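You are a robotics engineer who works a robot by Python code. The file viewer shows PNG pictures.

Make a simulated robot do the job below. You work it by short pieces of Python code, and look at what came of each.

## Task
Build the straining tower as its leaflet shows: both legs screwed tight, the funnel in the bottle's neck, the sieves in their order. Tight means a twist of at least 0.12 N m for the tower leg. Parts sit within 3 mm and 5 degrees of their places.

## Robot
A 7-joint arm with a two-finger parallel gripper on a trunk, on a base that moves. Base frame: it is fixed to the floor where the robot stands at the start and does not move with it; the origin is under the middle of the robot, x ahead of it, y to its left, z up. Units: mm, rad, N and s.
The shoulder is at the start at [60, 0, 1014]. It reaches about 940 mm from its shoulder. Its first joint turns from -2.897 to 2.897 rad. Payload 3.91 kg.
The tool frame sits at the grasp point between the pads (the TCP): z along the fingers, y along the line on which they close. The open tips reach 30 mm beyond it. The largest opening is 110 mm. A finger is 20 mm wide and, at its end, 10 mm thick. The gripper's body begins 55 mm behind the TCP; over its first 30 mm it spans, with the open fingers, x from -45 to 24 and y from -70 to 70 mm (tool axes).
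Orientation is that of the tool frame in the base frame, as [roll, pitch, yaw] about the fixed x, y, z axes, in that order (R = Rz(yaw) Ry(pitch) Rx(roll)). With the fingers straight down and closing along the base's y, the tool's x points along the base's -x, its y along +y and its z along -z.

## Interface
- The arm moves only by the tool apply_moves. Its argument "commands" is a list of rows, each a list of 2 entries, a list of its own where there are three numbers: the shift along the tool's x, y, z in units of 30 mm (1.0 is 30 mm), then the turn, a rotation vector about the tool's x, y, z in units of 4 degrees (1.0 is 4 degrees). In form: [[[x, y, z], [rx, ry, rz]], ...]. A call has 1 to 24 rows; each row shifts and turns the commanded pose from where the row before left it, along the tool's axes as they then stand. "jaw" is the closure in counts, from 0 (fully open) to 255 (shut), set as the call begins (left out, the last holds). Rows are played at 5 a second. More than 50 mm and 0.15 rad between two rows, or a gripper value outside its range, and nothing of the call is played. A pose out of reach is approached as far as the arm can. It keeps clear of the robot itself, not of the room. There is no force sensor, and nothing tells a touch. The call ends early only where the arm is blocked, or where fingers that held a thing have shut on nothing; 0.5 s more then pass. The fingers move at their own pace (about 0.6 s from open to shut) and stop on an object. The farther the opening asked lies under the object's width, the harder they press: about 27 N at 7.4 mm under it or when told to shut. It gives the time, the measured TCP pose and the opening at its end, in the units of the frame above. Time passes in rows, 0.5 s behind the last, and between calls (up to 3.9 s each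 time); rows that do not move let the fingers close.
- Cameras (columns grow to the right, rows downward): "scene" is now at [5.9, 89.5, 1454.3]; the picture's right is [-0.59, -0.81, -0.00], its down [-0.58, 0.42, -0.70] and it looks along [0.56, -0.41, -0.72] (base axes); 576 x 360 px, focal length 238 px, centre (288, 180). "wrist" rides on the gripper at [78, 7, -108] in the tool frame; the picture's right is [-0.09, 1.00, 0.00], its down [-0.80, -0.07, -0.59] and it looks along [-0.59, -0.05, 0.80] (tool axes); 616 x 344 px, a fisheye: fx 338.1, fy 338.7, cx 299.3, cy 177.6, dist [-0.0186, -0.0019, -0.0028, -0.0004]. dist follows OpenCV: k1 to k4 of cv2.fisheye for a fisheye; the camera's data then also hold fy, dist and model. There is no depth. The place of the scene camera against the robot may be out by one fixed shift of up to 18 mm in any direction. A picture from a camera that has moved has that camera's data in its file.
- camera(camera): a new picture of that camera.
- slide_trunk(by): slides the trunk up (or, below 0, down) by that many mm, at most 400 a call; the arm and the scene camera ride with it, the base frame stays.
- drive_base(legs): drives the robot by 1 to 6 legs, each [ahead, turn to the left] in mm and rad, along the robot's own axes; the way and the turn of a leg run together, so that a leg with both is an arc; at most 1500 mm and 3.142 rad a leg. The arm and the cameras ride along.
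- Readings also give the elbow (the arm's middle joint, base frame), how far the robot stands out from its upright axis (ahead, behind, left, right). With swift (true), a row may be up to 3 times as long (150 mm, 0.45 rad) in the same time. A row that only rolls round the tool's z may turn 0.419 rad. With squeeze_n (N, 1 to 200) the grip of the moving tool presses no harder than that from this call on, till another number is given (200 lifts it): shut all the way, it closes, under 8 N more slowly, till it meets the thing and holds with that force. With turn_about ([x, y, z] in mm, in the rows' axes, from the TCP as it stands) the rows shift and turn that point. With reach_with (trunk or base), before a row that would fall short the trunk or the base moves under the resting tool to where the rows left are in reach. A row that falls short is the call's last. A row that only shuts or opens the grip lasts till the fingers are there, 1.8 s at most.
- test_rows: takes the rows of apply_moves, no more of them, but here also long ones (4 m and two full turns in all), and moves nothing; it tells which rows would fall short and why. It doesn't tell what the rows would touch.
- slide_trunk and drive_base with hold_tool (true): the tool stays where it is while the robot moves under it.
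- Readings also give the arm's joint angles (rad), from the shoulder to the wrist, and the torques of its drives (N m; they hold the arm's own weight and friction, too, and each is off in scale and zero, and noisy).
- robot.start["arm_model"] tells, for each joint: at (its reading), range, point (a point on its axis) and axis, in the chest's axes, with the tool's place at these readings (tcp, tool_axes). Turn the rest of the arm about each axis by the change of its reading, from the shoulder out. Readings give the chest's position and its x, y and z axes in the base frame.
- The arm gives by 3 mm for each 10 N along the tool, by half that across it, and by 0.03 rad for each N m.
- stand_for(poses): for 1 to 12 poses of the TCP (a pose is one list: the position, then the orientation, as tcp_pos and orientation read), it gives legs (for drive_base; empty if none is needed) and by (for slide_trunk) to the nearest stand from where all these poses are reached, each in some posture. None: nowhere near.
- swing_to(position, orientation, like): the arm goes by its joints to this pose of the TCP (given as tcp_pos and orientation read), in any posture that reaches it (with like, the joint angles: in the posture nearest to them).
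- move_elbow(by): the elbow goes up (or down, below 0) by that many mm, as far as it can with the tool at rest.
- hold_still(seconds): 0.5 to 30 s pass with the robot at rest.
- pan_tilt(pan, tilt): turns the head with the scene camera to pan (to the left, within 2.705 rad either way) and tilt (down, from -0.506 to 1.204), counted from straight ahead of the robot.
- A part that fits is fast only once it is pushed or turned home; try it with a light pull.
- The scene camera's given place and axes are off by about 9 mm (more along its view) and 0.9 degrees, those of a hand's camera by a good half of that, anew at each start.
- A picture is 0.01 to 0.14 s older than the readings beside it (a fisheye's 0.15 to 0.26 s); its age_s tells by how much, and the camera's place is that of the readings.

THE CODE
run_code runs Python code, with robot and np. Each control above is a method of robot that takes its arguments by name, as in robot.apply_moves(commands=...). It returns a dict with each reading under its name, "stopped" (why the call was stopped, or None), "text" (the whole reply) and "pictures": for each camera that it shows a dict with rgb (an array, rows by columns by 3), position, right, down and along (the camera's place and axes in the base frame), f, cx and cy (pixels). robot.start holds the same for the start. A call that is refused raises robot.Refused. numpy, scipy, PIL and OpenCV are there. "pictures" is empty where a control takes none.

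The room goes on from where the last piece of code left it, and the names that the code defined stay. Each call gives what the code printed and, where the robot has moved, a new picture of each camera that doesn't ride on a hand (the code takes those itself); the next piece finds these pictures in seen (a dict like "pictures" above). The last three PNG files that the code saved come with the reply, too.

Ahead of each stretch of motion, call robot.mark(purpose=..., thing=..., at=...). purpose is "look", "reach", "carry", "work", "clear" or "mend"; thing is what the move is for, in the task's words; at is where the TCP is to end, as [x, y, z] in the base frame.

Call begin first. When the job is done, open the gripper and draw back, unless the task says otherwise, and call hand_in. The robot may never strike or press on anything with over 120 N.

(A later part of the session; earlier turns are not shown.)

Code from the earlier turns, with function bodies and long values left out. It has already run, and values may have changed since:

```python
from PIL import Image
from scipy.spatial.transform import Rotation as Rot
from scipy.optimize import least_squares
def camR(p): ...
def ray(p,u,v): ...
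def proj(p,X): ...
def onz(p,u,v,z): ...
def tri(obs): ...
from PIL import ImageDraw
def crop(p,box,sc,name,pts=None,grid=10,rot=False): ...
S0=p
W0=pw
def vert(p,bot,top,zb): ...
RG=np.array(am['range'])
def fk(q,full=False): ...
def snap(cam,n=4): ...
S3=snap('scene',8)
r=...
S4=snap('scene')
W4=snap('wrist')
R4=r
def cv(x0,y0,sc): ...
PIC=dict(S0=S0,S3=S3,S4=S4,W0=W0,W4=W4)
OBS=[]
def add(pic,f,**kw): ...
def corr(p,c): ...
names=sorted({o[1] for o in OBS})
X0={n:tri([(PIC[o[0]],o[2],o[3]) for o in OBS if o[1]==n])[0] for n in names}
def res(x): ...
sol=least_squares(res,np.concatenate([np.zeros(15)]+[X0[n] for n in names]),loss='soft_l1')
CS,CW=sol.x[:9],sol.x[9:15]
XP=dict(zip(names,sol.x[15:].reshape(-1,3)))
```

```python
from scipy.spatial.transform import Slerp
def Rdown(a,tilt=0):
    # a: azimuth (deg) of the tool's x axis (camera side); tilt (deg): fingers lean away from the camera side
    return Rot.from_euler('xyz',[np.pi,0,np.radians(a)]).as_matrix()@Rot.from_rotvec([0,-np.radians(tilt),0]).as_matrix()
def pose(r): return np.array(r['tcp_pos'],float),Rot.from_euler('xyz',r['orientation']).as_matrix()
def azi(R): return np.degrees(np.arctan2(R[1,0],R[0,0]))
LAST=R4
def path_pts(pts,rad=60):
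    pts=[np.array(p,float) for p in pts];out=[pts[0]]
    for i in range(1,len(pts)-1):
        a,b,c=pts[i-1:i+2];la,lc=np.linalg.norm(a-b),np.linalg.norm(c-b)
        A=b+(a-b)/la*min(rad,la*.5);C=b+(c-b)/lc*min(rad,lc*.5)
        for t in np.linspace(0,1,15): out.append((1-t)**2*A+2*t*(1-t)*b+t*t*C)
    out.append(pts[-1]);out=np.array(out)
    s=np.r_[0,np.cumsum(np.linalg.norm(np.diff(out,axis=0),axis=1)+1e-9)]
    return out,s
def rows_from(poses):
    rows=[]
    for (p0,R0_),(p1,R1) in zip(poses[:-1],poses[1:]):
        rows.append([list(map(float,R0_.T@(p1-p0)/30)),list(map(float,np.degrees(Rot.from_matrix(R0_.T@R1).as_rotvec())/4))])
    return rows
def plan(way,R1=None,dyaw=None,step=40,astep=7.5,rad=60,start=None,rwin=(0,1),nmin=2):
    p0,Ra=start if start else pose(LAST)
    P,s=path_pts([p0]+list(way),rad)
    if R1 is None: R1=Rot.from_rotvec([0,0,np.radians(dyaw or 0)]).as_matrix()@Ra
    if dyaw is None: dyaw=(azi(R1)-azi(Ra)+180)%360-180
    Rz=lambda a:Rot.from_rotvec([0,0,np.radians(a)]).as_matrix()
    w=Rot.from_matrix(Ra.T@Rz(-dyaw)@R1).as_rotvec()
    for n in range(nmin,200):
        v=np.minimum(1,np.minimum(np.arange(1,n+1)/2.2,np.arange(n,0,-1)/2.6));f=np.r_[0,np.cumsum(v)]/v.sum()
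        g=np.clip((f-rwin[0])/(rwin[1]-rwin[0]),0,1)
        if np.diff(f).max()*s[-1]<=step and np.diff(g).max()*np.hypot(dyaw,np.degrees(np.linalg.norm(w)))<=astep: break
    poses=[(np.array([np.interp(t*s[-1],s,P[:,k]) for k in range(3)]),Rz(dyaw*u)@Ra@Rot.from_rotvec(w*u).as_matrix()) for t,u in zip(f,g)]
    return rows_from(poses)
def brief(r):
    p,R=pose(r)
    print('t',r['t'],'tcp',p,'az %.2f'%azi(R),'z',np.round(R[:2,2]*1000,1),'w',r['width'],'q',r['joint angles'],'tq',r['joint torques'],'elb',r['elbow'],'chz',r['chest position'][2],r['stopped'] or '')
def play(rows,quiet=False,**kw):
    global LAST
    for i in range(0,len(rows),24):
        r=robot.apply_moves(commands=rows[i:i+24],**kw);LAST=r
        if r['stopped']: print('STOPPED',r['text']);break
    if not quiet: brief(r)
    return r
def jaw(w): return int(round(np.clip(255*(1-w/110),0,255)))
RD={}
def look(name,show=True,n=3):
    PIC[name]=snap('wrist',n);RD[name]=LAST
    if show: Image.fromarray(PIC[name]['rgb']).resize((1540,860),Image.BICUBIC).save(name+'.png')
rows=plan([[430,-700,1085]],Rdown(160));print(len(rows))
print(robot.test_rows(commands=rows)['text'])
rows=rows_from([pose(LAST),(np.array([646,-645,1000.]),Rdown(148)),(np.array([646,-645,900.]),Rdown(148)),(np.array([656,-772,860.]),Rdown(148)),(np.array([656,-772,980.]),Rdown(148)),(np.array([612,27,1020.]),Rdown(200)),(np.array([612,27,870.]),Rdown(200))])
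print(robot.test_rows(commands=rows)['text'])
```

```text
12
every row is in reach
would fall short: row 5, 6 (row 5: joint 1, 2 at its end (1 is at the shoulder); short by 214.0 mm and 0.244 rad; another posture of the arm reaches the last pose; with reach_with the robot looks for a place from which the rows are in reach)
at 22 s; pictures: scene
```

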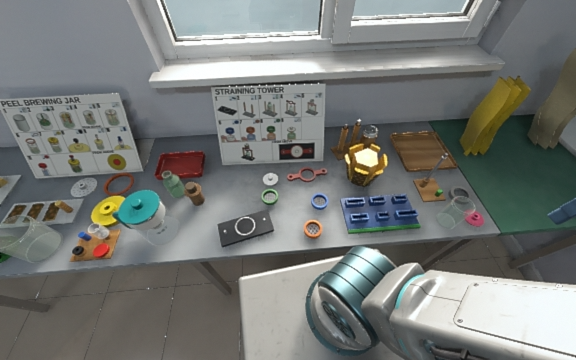

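```python
def chest(r=None):
    r=r or LAST;return np.array(r['chest position'],float),np.array(r['chest axes'],float).T
def fkw(q,r=None,full=False):
    c,C=chest(r);o=fk(q,True)
    return (c+C@o[0],C@o[1],o[2]@C.T+c) if full else (c+C@o[0],C@o[1])
def ik(p,R,q0,q3=0.,dz=0):
    def f(q):
        a,B=fkw(q);return np.r_[a+[0,0,dz]-p,300*Rot.from_matrix(R.T@B).as_rotvec(),20*(q[2]-q3),0.01*(q-q0)]
    s=least_squares(f,np.clip(q0,RG[:,0]+.01,RG[:,1]-.01),bounds=(RG[:,0],RG[:,1]));return s.x,np.linalg.norm(s.fun[:6])
qn=np.array([0.5,0.6,0,1.3,0,1.2,0])
print(fkw(LAST['joint angles'])[0],LAST['tcp_pos'])
for p_,a in [([450,-640,1075],160),([646,-645,1000],148),([646,-645,900],148),([656,-772,860],148),([656,-772,980],148),([612,27,870],215),([612,27,1020],215),([401,-270,930],200),([390,-133,930],217),([395,-201,1050],208),([329,-420,805],173),([426,-477,805],166)]:
    print(p_,*ik(np.array(p_,float),Rdown(a),qn))
q1,_=ik(np.array([450,-640,1075.]),Rdown(160),qn);q0=np.array(LAST['joint angles'])
for t in np.linspace(0,1,7):
    a,B,P=fkw(q0+(q1-q0)*t,full=True);print(a,B[:,2],P[3])
print('rod top',tri([(corr(S3,CS),514.5,184),(corr(S4,CS),444.5,155),(corr(S0,CS),424.5,107)]))
```

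```text
[  76.42 -810.05 1189.29] [76.2, -811.7, 1190.1]
[450, -640, 1075] [ 0.52  0.35  0.    1.89 -0.    0.9  -0.22] 4.579813971647841e-07
[646, -645, 1000] [ 0.36  0.87  0.    1.21 -0.    1.07  0.15] 1.3927059862674453e-07
[646, -645, 900] [ 0.36  1.01 -0.    1.23 -0.    0.9   0.15] 1.703033998969688e-07
[656, -772, 860] [ 0.52  1.31 -0.    0.71 -0.    1.12 -0.01] 1.1464144081008078e-06
[656, -772, 980] [ 0.52  1.14 -0.    0.71 -0.    1.29 -0.01] 1.206173307264066e-06
[612, 27, 870] [-0.7   1.22  0.    0.88 -0.    1.04  0.04] 6.501476855774748e-07
[612, 27, 1020] [-0.7   1.03  0.    0.83 -0.    1.28  0.04] 8.203727718492993e-07
[401, -270, 930] [-0.39  0.45  0.    2.32 -0.    0.37 -0.01] 8.579682679716097e-07
[390, -133, 930] [-0.72  0.53  0.    2.14 -0.    0.47  0.02] 7.887000049382114e-07
[395, -201, 1050] [-0.57  0.22  0.    2.18  0.    0.75  0.02] 6.956293031346584e-07
[329, -420, 805] [ 0.06  0.8   0.    2.53  0.   -0.19  0.01] 1.2932011090644273e-06
[426, -477, 805] [ 0.18  0.82  0.    2.22 -0.    0.1   0.01] 9.496603305738918e-07
[  76.42 -810.05 1189.29] [-0.  0. -1.] [ -98.11 -509.48 1448.72]
[ 136.42 -790.36 1250.45] [ 0.02 -0.16 -0.99] [ -59.77 -462.85 1477.7 ]
[ 208.79 -763.96 1276.71] [ 0.02 -0.26 -0.96] [  -8.7  -430.42 1496.1 ]
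[ 284.92 -736.73 1264.33] [ 0.02 -0.29 -0.96] [  49.21 -415.66 1503.59]
[ 354.42 -709.61 1217.82] [ 0.   -0.26 -0.97] [ 107.29 -419.79 1500.55]
[ 409.87 -678.97 1149.09] [-0.01 -0.16 -0.99] [ 159.12 -441.76 1487.93]
[ 450. -640. 1075.] [-0.  0. -1.] [ 199.26 -478.59 1467.12]
rod top (array([ 397.7, -879.7,  959.2]), [2.0, 2.2, 1.2])
at 22 s; pictures: none, as the robot has not moved
```

```python
def eul(R): return list(map(float,Rot.from_matrix(R).as_euler('xyz')))
tp=np.array([520,-645,1055.]);q1,_=ik(tp,Rdown(160),qn)
robot.mark(purpose="reach",thing="first tower leg",at=[646,-645,900])
LAST=robot.swing_to(position=list(tp),orientation=eul(Rdown(160)),like=list(map(float,q1)));brief(LAST)
look('W5')
```

```text
t 24.8 tcp [ 519.8 -644.5 1055.3] az 160.03 z [-1.2 -3.4] w 109.9 q [0.435, 0.515, -0.017, 1.684, 0.007, 0.939, -0.161] tq [0.43, -17.81, -0.56, -7.74, 0.03, 0.12, -0.05] elb [255.0, -494.1, 1437.4] chz 1122.8
at 25 s; pictures: scene, W5.png
```

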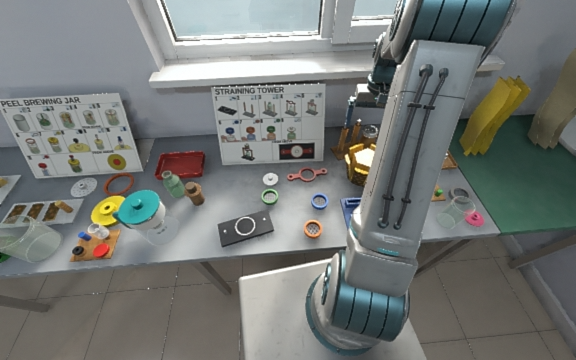

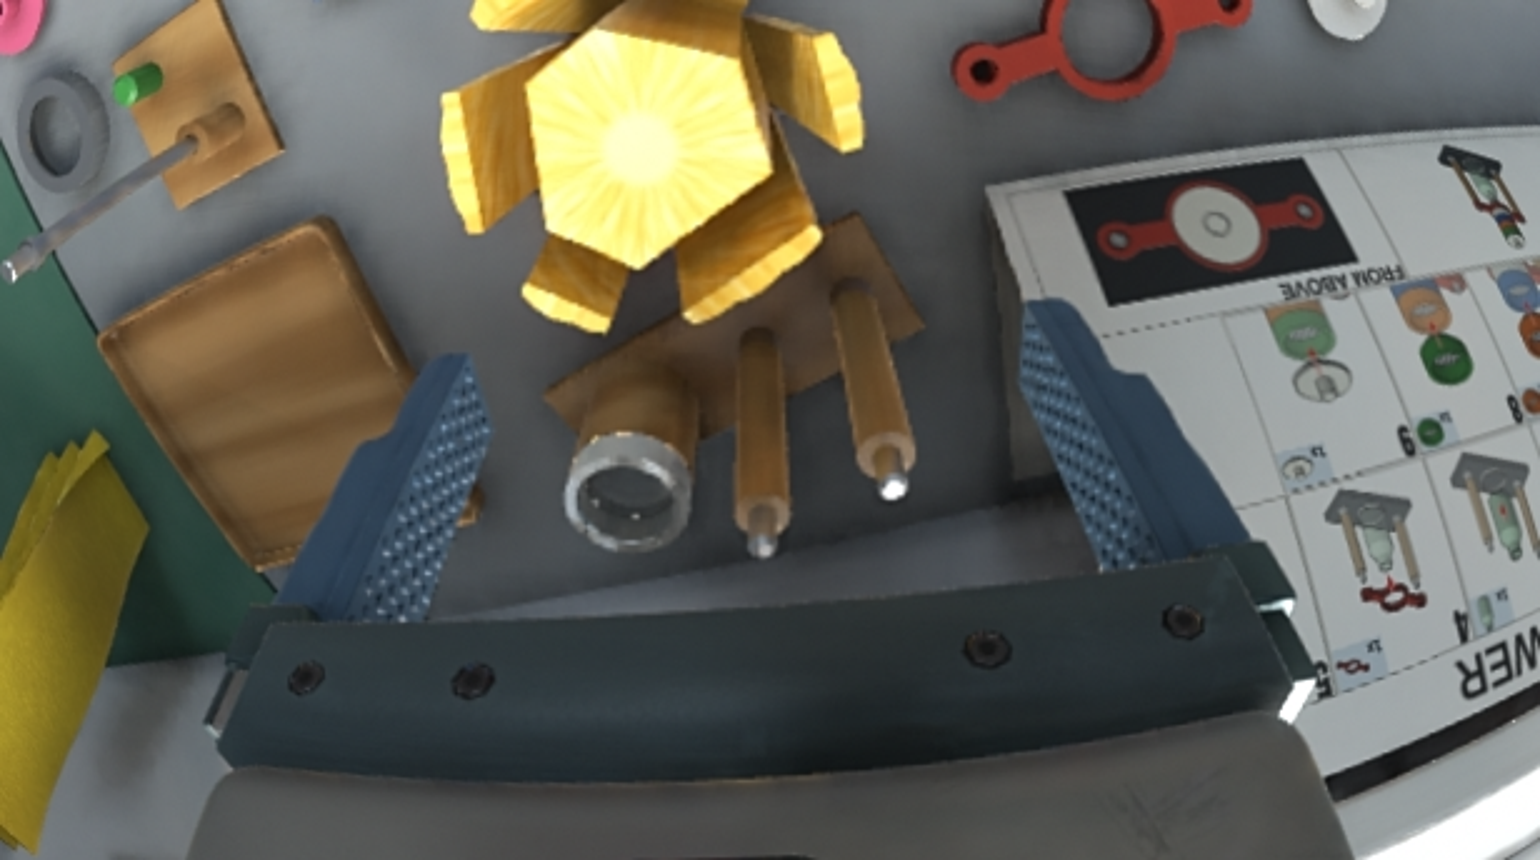

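```python
P=corr(PIC['W5'],CW)
crop(P,(210,75,380,230),7,'a.png',pts=proj(P,[XP[n] for n in names]))
crop(P,(370,0,616,290),4,'b.png',pts=proj(P,[XP[n] for n in names]))
crop(P,(480,40,616,290),5,'c.png',rot=True,grid=0)
```

```text
at 25 s; pictures: a.png, b.png, c.png
```

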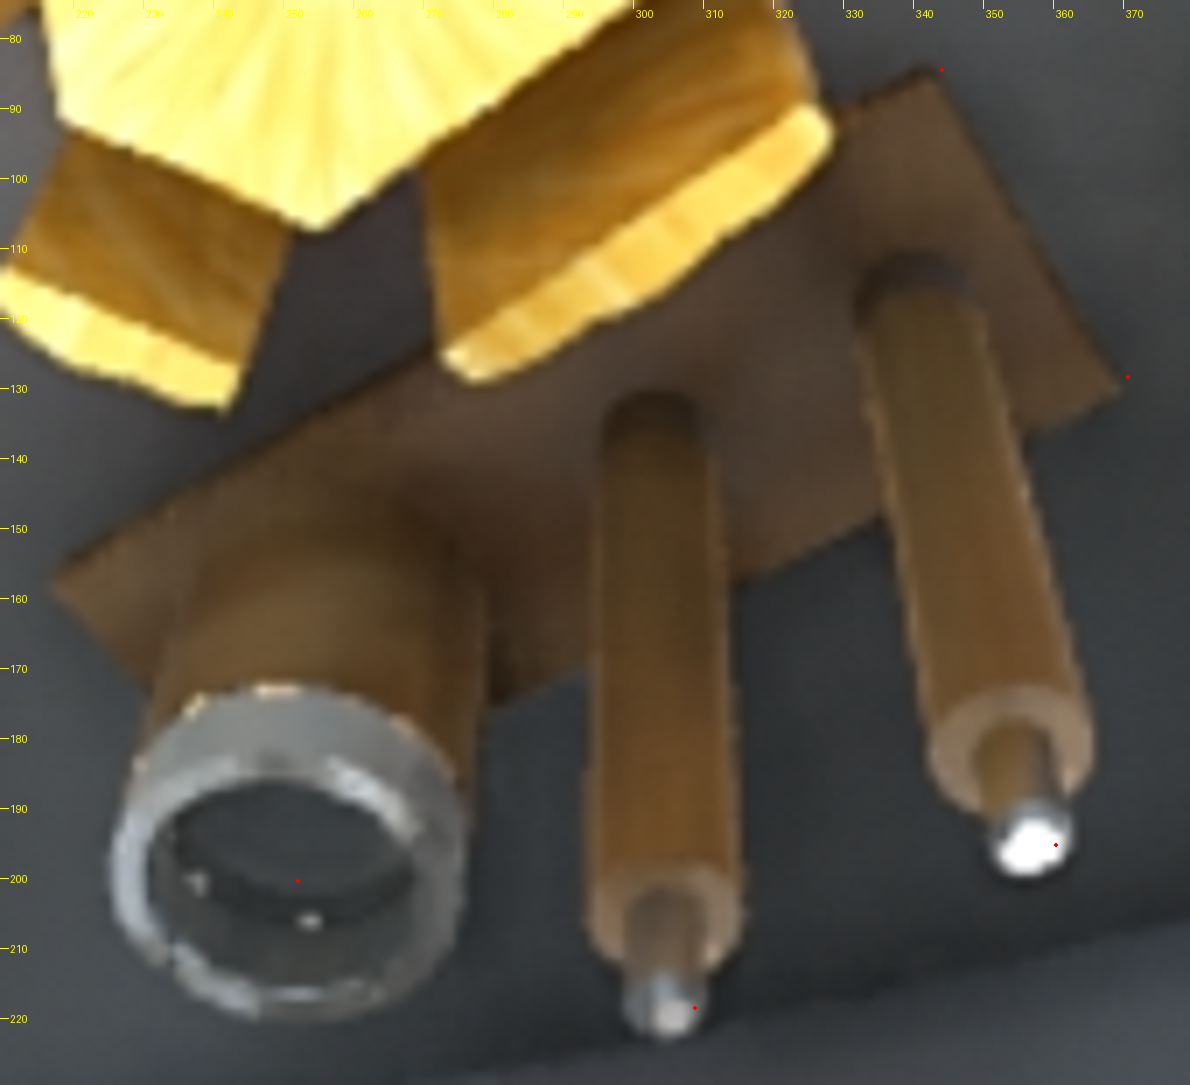

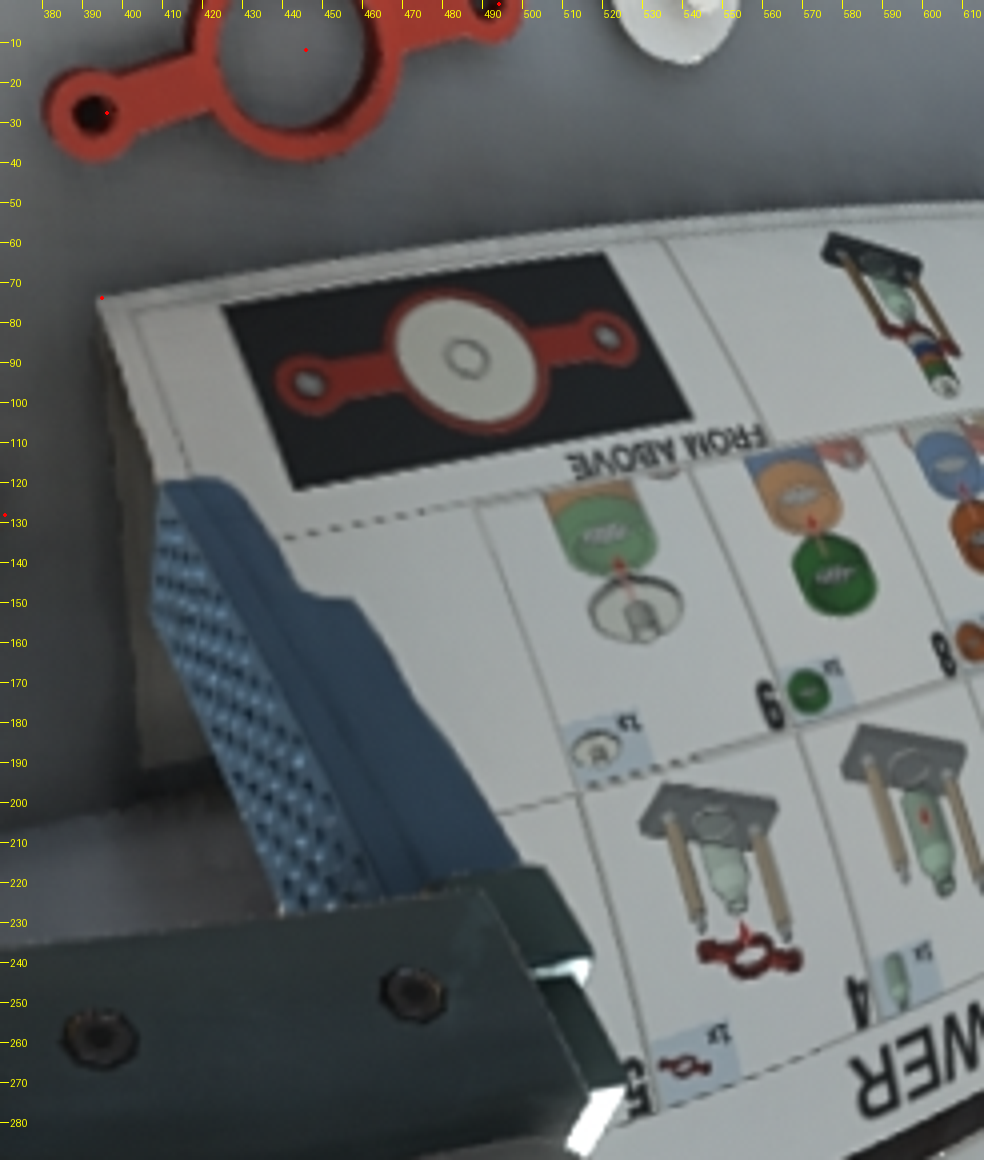

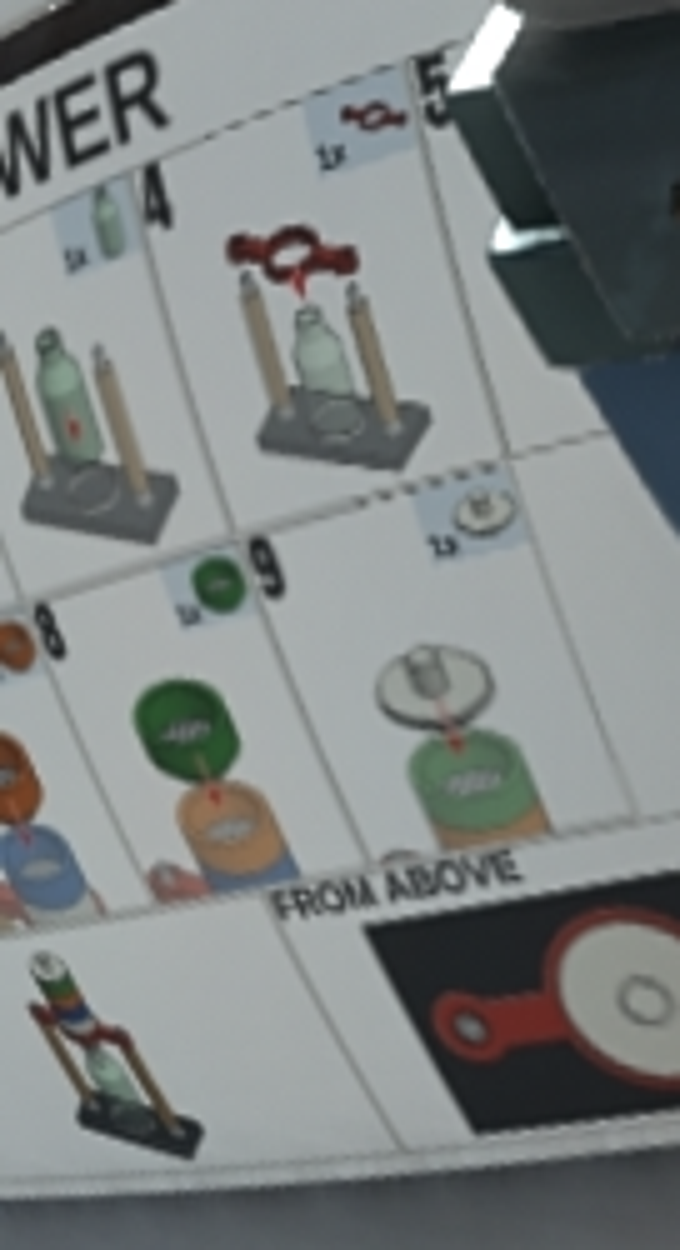

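```python
add('W5',cv(210,75,7),pin1=(1030,846),pin2=(668,1013),fun=(288,886),rack1=(1124,392),rack2=(932,72),rack3=(48,585),hex1=(316,232),hex2=(58,122),sh1=(1011,751),sh2=(666,917))
add('W5',cv(370,0,4),brR=(94,115),leafBR=(96,298))
add('W5',cv(0,0,2.5),gold=(640,148))
def ba():
    global CS,CW,XP,names
    from collections import Counter
    cnt=Counter(o[1] for o in OBS);names=sorted(n for n in cnt if cnt[n]>1);ob=[o for o in OBS if o[1] in names]
    X0={n:tri([(PIC[o[0]],o[2],o[3]) for o in ob if o[1]==n])[0] for n in names}
    pics=sorted({o[0] for o in ob});G={k:([names.index(o[1]) for o in ob if o[0]==k],np.array([o[2:] for o in ob if o[0]==k])) for k in pics}
    def res(x):
        cs,cw=x[:9],x[9:15];X=x[15:].reshape(-1,3)
        r=[((proj(corr(PIC[k],cs if k[0]=='S' else cw),X[i])-uv)/0.5).ravel() for k,(i,uv) in G.items()]
        return np.concatenate(r+[cs/[5,5,8,9,9,9,8,8,8],cw/[3,3,4,6,6,6]])
    sol=least_squares(res,np.concatenate([np.zeros(15)]+[X0[n] for n in names]),loss='soft_l1')
    CS,CW=sol.x[:9],sol.x[9:15];XP=dict(zip(names,sol.x[15:].reshape(-1,3)))
    sd=np.sqrt(np.diag(np.linalg.inv(sol.jac.T@sol.jac)))
    print(CS,CW,'sd',sd[9:15],'rms',np.sqrt(np.mean(sol.fun**2)))
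    j=0
    for k,(i,uv) in G.items():
        rr=sol.fun[j:j+2*len(i)].reshape(-1,2)*.5;j+=2*len(i)
        print(k,'%.2f'%np.sqrt((rr**2).mean()),[(names[a],b.round(1).tolist()) for a,b in zip(i,rr) if np.abs(b).max()>1.2])
ba();print(XP['pin1'],XP['pin2'],XP['fun'])
L1=XP['pin1']
play(plan([[L1[0],L1[1],1020],[L1[0],L1[1],985]],Rdown(145),step=30,rwin=(0,.8)),jaw=jaw(50))
look('W6')
```

```text
[  4.06   2.91  -2.41   5.19  -4.29   0.25   1.34   0.38 -10.98] [-0.27 -0.92 -5.46  0.9  -4.99 13.19] sd [2.65 2.97 5.94 3.33 2.9  1.81] rms 1.0497832899250656
S0 0.93 [('sillL', [0.6, 6.7])]
S3 0.26 []
S4 0.25 []
W0 0.55 [('bot', [1.8, 0.1])]
W4 0.21 []
W5 0.13 []
[ 643.83 -647.19  932.43] [ 650.87 -702.49  931.29] [ 653.47 -773.83  865.65]
t 26.6 tcp [ 643.1 -647.9  986.5] az 144.90 z [-1.8  4.4] w 49.5 q [0.323, 0.888, -0.066, 1.215, 0.063, 1.044, 0.157] tq [0.05, -24.35, -0.42, -7.61, 0.01, -0.05, -0.06] elb [355.2, -512.5, 1331.2] chz 1122.8
at 27 s; pictures: scene, W6.png
```

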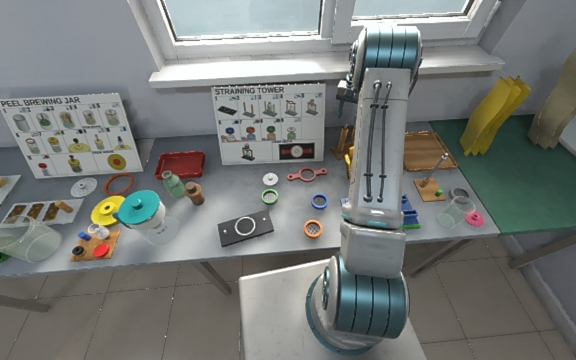

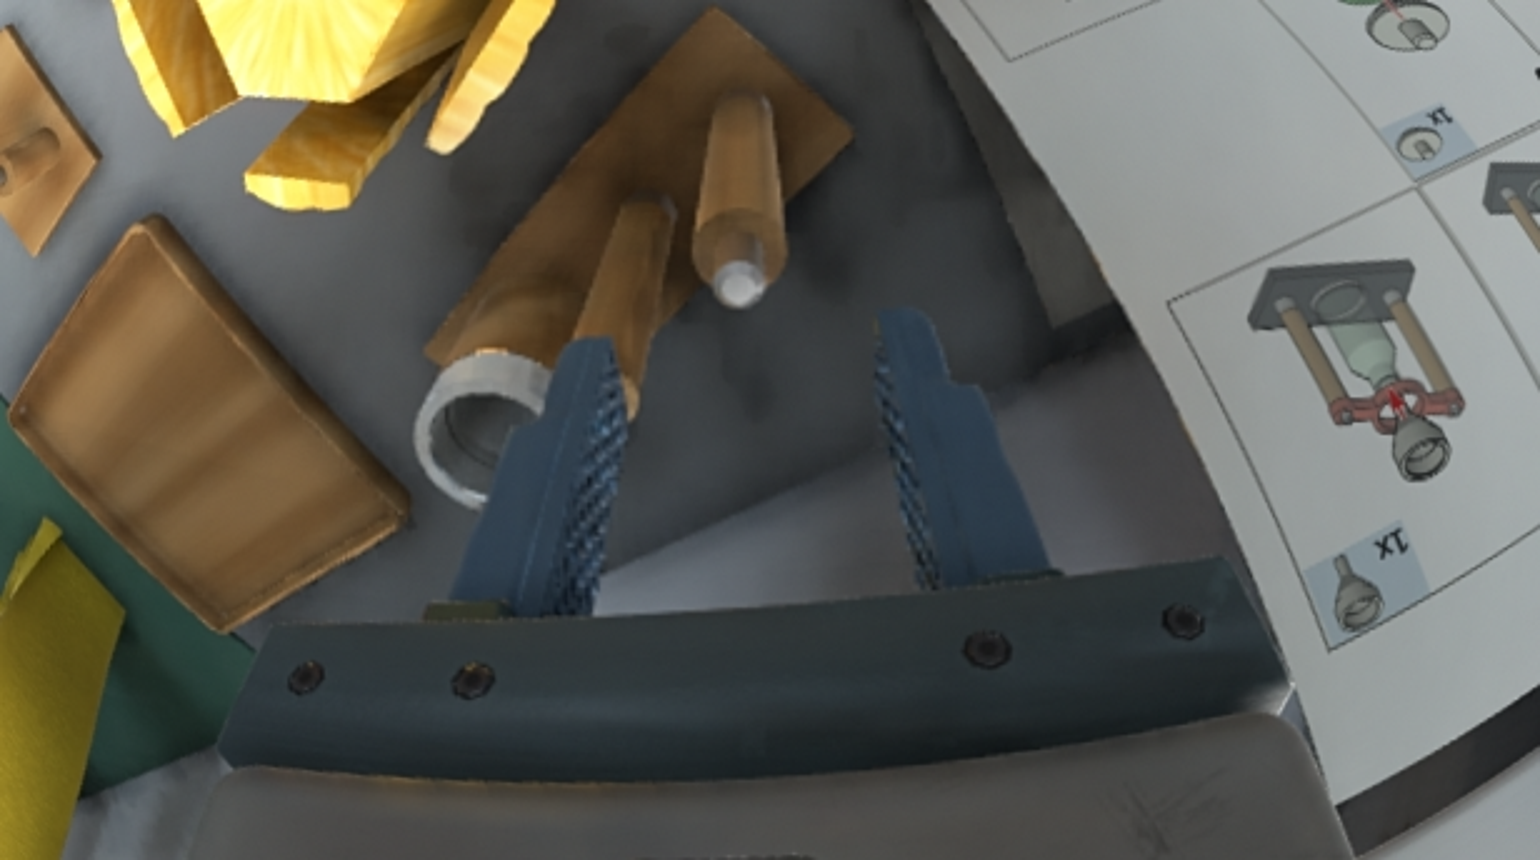

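```python
def tool2w(name,pts):
    p,R=pose(RD[name]);return np.atleast_2d(pts)@R.T+p
RD['W0']=robot.start;RD['W4']=R4
for k in ('W0','W4','W5','W6'):
    p_,R_=pose(RD[k]);print(R_.T@(PIC[k]['position']-p_),(R_.T@camR(PIC[k])).T.round(4).tolist())
def tips(name):
    w=RD[name]['width']/2
    return proj(corr(PIC[name],CW),tool2w(name,[[sx*10,sy*w,z] for sx in(1,-1) for sy in(1,-1) for z in (30,20,10,0,-10,-20)]))
def sheet(items,name):
    ims=[]
    for it in items:
        crop(*it[:3],'/tmp/_t.png',pts=it[3] if len(it)>3 else None);ims.append(Image.open('/tmp/_t.png').copy())
    W=Image.new('RGB',(sum(i.width for i in ims),max(i.height for i in ims)));x=0
    for i in ims: W.paste(i,(x,0));x+=i.width
    W.save(name)
sheet([(PIC['W4'],(150,130,210,210),12,tips('W4')),(PIC['W5'],(390,110,450,190),12,tips('W5'))],'a.png')
sheet([(PIC['W6'],(210,125,270,205),12,tips('W6')),(PIC['W6'],(335,110,395,190),12,tips('W6'))],'b.png')
P=corr(PIC['W6'],CW)
crop(P,(230,0,360,130),9,'c.png',pts=proj(P,[XP[n] for n in names]))
```

```text
[  77.7     7.08 -108.33] [[-0.0889, 0.996, -0.0015], [-0.8005, -0.0723, -0.5949], [-0.5927, -0.0517, 0.8038]]
[  77.68    6.46 -108.5 ] [[-0.088, 0.9961, 0.0009], [-0.8013, -0.0703, -0.5941], [-0.5917, -0.053, 0.8044]]
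[  76.83    7.55 -107.73] [[-0.0888, 0.996, 0.0012], [-0.7996, -0.0705, -0.5964], [-0.5939, -0.054, 0.8027]]
[  75.96    6.35 -106.68] [[-0.0868, 0.9962, 0.0017], [-0.8012, -0.0688, -0.5945], [-0.5921, -0.0529, 0.8041]]
at 27 s; pictures: _t.png, b.png, c.png
```

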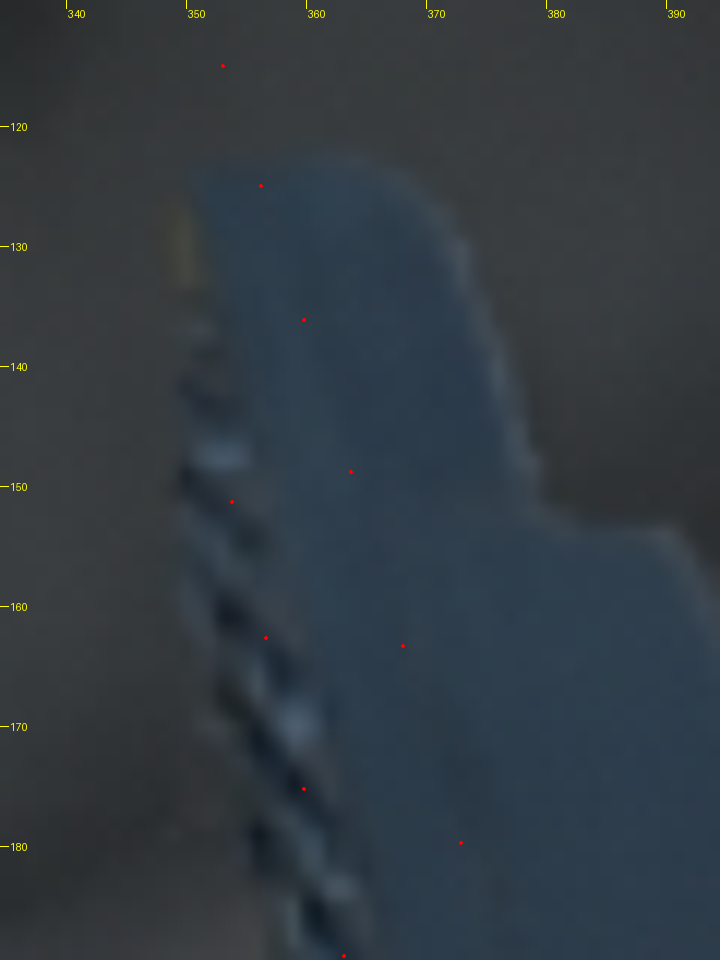

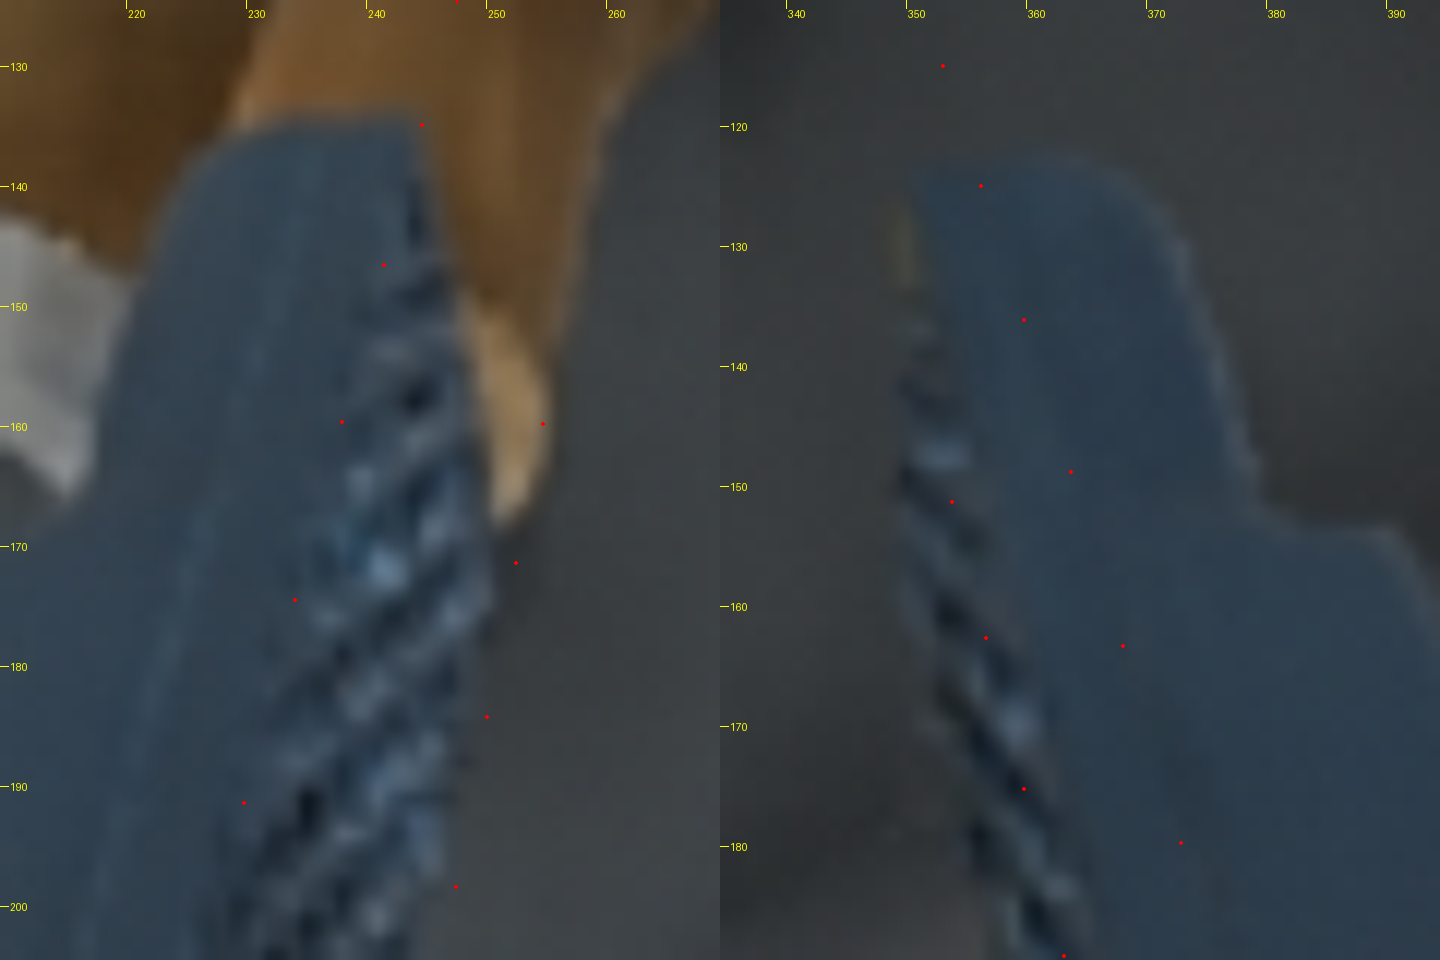

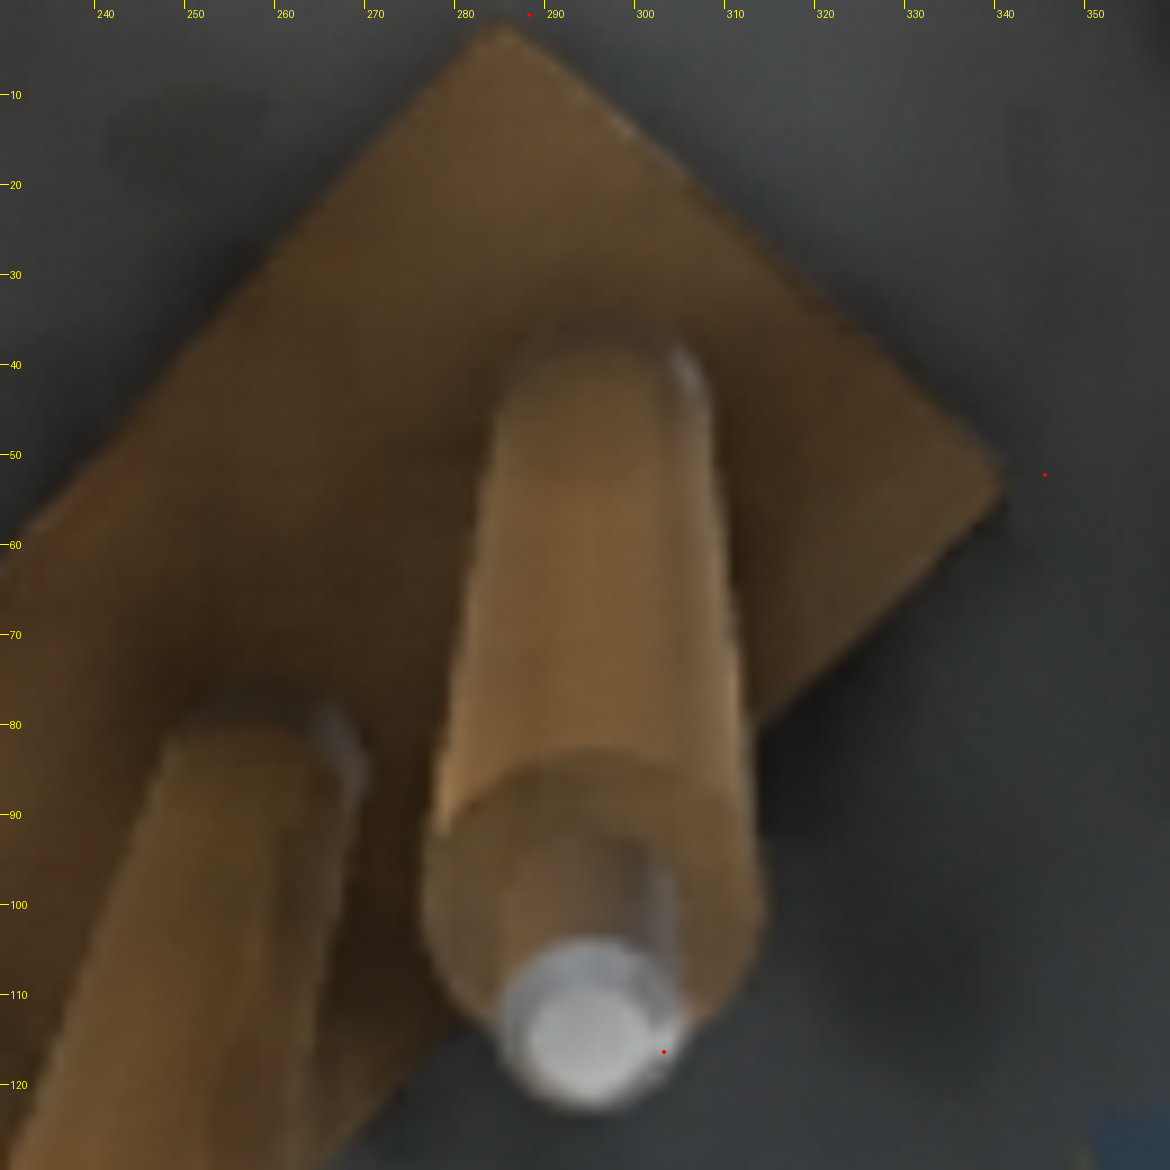

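```python
c=robot.camera(camera='wrist');print({k:v for k,v in c.items() if k!='pictures'});print(c['pictures']['wrist']['position'],PIC['W6']['position'],c['pictures']['wrist']['along']*1000,PIC['W6']['along']*1000)
h=robot.hold_still(seconds=0.5);brief(h);brief(LAST)
c=robot.camera(camera='wrist');print(c['pictures']['wrist']['position'],c['pictures']['wrist']['along']*1000)
for k in ('W0','W4','W5','W6'):
    a,B=fkw(RD[k]['joint angles'],RD[k]);p_,R_=pose(RD[k]);print(a-p_,Rot.from_matrix(B@R_.T).as_rotvec()*1000,RD[k]['chest position'])
sheet([(PIC['W4'],(150,130,210,210),12,tips('W4')),(PIC['W5'],(390,110,450,190),12,tips('W5'))],'a.png')
```

```text
{'stopped': None, 'text': 'taken', 'taken': ''}
[ 584.8 -599.5 1093.5] [ 584.8 -599.5 1093.5] [ 452.6 -380.2 -806.6] [ 452.6 -380.2 -806.6]
t 27.1 tcp [ 643.1 -647.9  986.8] az 145.02 z [-0.2  3.3] w 49.5 q [0.325, 0.887, -0.066, 1.215, 0.063, 1.044, 0.157] tq [0.23, -24.17, -0.55, -7.74, -0.05, 0.01, -0.02] elb [354.8, -511.2, 1336.5] chz 1122.8 
t 26.6 tcp [ 643.1 -647.9  986.5] az 144.90 z [-1.8  4.4] w 49.5 q [0.323, 0.888, -0.066, 1.215, 0.063, 1.044, 0.157] tq [0.05, -24.35, -0.42, -7.61, 0.01, -0.05, -0.06] elb [355.2, -512.5, 1331.2] chz 1122.8 
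[ 584.6 -599.5 1093.7] [ 453.6 -380.3 -805.9]
[-0.37  0.1  -0.16] [ 0.38 -0.75  0.84] [-0.9, 0.1, 1013.2]
[ 0.22  1.65 -0.81] [0.23 0.99 1.04] [0.5, -386.0, 1122.8]
[ 1.52  1.13 -0.32] [-1.08 -3.33  0.5 ] [0.6, -385.9, 1122.8]
[ 2.33  1.93 -2.61] [-0.05 -0.1   3.94] [0.7, -386.0, 1122.8]
at 27 s; pictures: scene, _t.png, a.png
```

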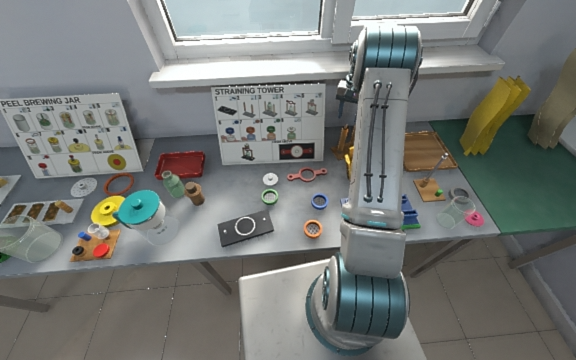

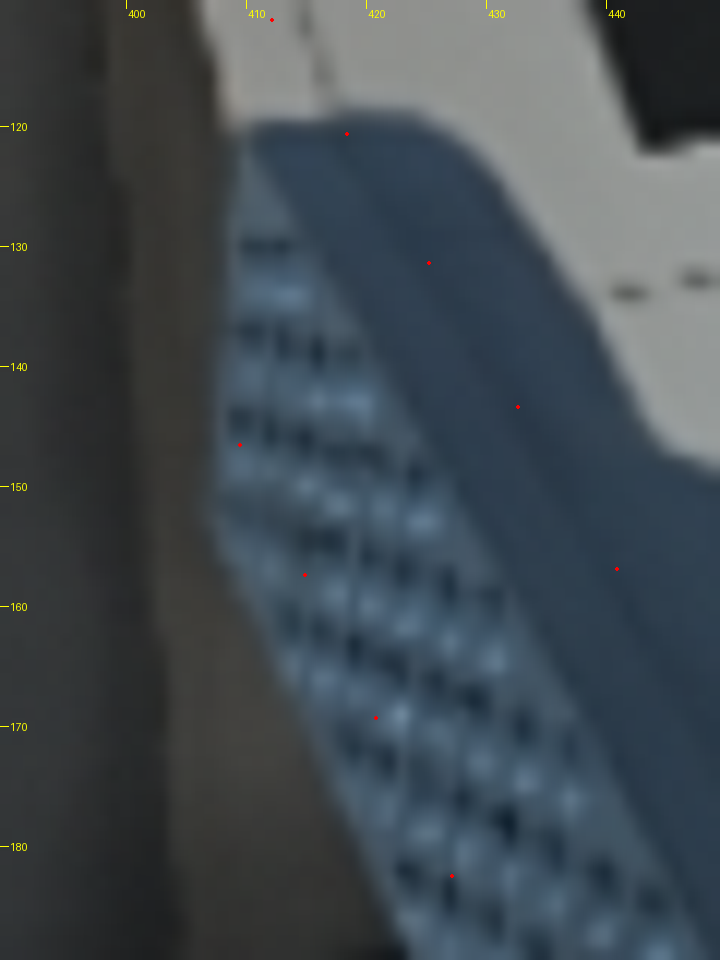

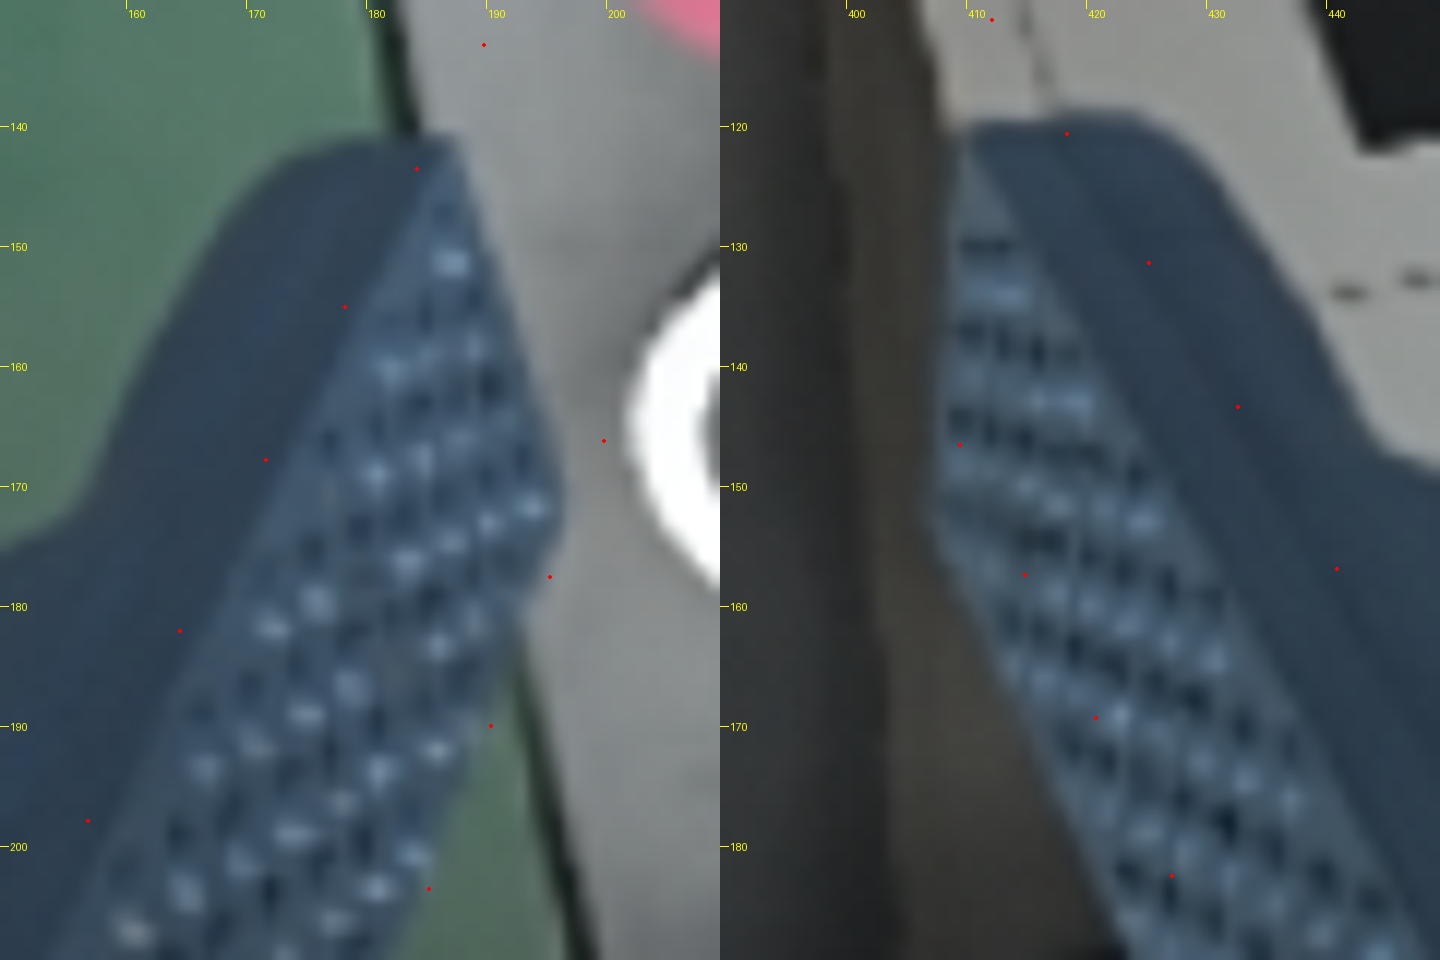

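```python
from scipy.ndimage import map_coordinates, gaussian_filter, gaussian_filter1d
def cropim(p,box,sc,pts=None,pts2=None,grid=10,gain=1):
    a=p['rgb'] if gain==1 else (255*np.clip(p['rgb']/255.*gain,0,1)).astype(np.uint8)
    im=Image.fromarray(a).crop(box); im=im.resize((im.width*sc,im.height*sc),Image.BICUBIC);d=ImageDraw.Draw(im)
    if grid:
        for x in range((box[0]//grid+1)*grid,box[2],grid):
            X=(x-box[0]+.5)*sc; d.line([X,0,X,8],fill='yellow'); d.text((X+2,8),str(x),fill='yellow')
        for y in range((box[1]//grid+1)*grid,box[3],grid):
            Y=(y-box[1]+.5)*sc; d.line([0,Y,8,Y],fill='yellow'); d.text((10,Y-5),str(y),fill='yellow')
    for pp,col in((pts2,'cyan'),(pts,'red')):
        if pp is not None:
            for u,v in pp:
                X=(u-box[0]+.5)*sc;Y=(v-box[1]+.5)*sc; d.ellipse([X-1.5,Y-1.5,X+1.5,Y+1.5],fill=col)
    return im
def hcat(ims,name):
    W=Image.new('RGB',(sum(i.width for i in ims),max(i.height for i in ims)));x=0
    for i in ims: W.paste(i,(x,0));x+=i.width
    W.save(name)
def edges(p,uv,rng=3,minc=3,tang=1.5,wc=None):
    # strongest colour edge along the normal of the polyline uv
    uv=np.array(uv);T=np.gradient(uv,axis=0);T/=np.linalg.norm(T,axis=1)[:,None];N=np.c_[-T[:,1],T[:,0]]
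    s=np.arange(-rng-2,rng+2.01,.25);img=p['rgb'].astype(float);out=[];idx=[]
    for i,(a,t,n) in enumerate(zip(uv,T,N)):
        if not(2<a[0]<img.shape[1]-3 and 2<a[1]<img.shape[0]-3): continue
        g=a+s[:,None,None]*n+np.linspace(-tang,tang,5)[None,:,None]*t
        pr=np.stack([map_coordinates(img[...,c],[g[...,1],g[...,0]],order=1,mode='nearest').mean(1) for c in range(3)],1)
        D=gaussian_filter1d(pr,2.5,axis=0,order=1)*4
        m=np.linalg.norm(D,axis=1) if wc is None else D@np.array(wc,float)
        k=8+np.argmax(m[8:-8])
        if m[k]<minc or k in(8,len(s)-9): continue
        dk=.5*(m[k-1]-m[k+1])/(m[k-1]-2*m[k]+m[k+1]);out.append(a+(s[k]+dk*.25)*n);idx.append(i)
    return np.array(out).reshape(-1,2),np.array(idx,int),N[idx]
CN=dict(PIC['W6']);CN.pop('rgb');CN['position']=np.array([77.6,7,-108.])
Mn=Rot.from_matrix([pose(RD[k])[1].T@camR(PIC[k]) for k in('W0','W4','W5','W6')]).mean().as_matrix();CN['right'],CN['down'],CN['along']=Mn.T
def fcurves(w,g):
    a,zt_,tap,dw,ty=g;out={}
    for sy in(-1,1):
        y=sy*(w+dw)/2;z=np.linspace(zt_-2,-24,26)
        for sx in(1,-1): 
            zz=z if sx>0 else np.linspace(zt_-2,-20,26)
            out[(sy,sx)]=np.c_[sx*(a+tap*(zt_-zz)),y+sy*ty*(zt_-zz),zz]
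        x=np.linspace(-a+1.5,a-1.5,12);out[(sy,0)]=np.c_[x,x*0+y,x*0+zt_]
        yy=y+sy*np.linspace(1,3,4);out[(sy,2)]=np.c_[yy*0+a,yy,yy*0+zt_]
    return out
cor=np.array([[187.5,140.4],[196.7,173.5],[409.3,119.7],[407.2,153.2],[244.3,134.0],[350.3,123.5]])
cX=np.array([[10,-54.95,30],[-10,-54.95,30],[10,54.95,30],[-10,54.95,30],[10,-24.75,30],[10,24.75,30]])
s_=least_squares(lambda c:np.r_[(proj(corr(CN,c),cX)-cor).ravel()/.4,c/[5,5,5,8,8,8]],np.zeros(6));print(s_.x,s_.fun)
x=np.r_[s_.x,10,0,0,0]
for it in range(3):
    E=[]
    for k in('W0','W4','W5','W6'):
        for key,X in fcurves(RD[k]['width'],[x[6],30,*x[7:]]).items():
            e,i,n=edges(PIC[k],proj(corr(CN,x[:6]),X),rng=[3,1.5,1.2][it],minc=3)
            if len(e):E.append((k,key,e,i,n))
    def f(x):
        P=corr(CN,x[:6]);return np.concatenate([((proj(P,fcurves(RD[k]['width'],[x[6],30,*x[7:]])[key][i])-e)*n).sum(1)/.4 for k,key,e,i,n in E]+[x[:6]/[5,5,5,10,10,10],[(x[6]-10)/.5,x[7]/.02,x[8]/1,x[9]/.003]])
    s_=least_squares(f,x,loss='soft_l1');x=s_.x;print(np.round(x,3).tolist(),np.sqrt(np.mean(s_.fun**2)))
print(np.sqrt(np.diag(np.linalg.inv(s_.jac.T@s_.jac))),corr(CN,x[:6])['position'])
k='W5';pts=proj(corr(CN,x[:6]),np.concatenate(list(fcurves(RD[k]['width'],[x[6],30,*x[7:]]).values())));ee=np.concatenate([e[2] for e in E if e[0]==k])
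hcat([cropim(PIC[k],(125,130,205,260),8,pts,ee,gain=1.6),cropim(PIC[k],(395,110,485,240),8,pts,ee,gain=1.6)],'a.png')
```

```text
[-1.27 -4.1  -6.59  1.06  6.74 19.11] [-1.79  0.71  0.94 -0.69  1.73 -1.04 -0.03  1.86  2.49 -1.06 -3.22  0.23 -0.25 -0.82 -1.32  0.13  0.84  2.39]
[0.079, 1.439, -9.604, 30.872, -0.174, 12.755, 9.744, -0.007, 2.02, -0.02] 2.316193118782449
[0.779, 0.844, -9.91, 26.576, -4.25, 13.373, 9.686, -0.004, 2.039, -0.017] 1.1330767049205943
[0.893, -0.475, -9.803, 18.757, -4.778, 14.056, 9.683, -0.003, 1.866, -0.012] 0.8630573176559888
[0.15 0.81 0.23 4.83 0.88 0.5  0.05 0.   0.18 0.  ] [  83.71    8.44 -115.6 ]
at 27 s; pictures: a.png
```

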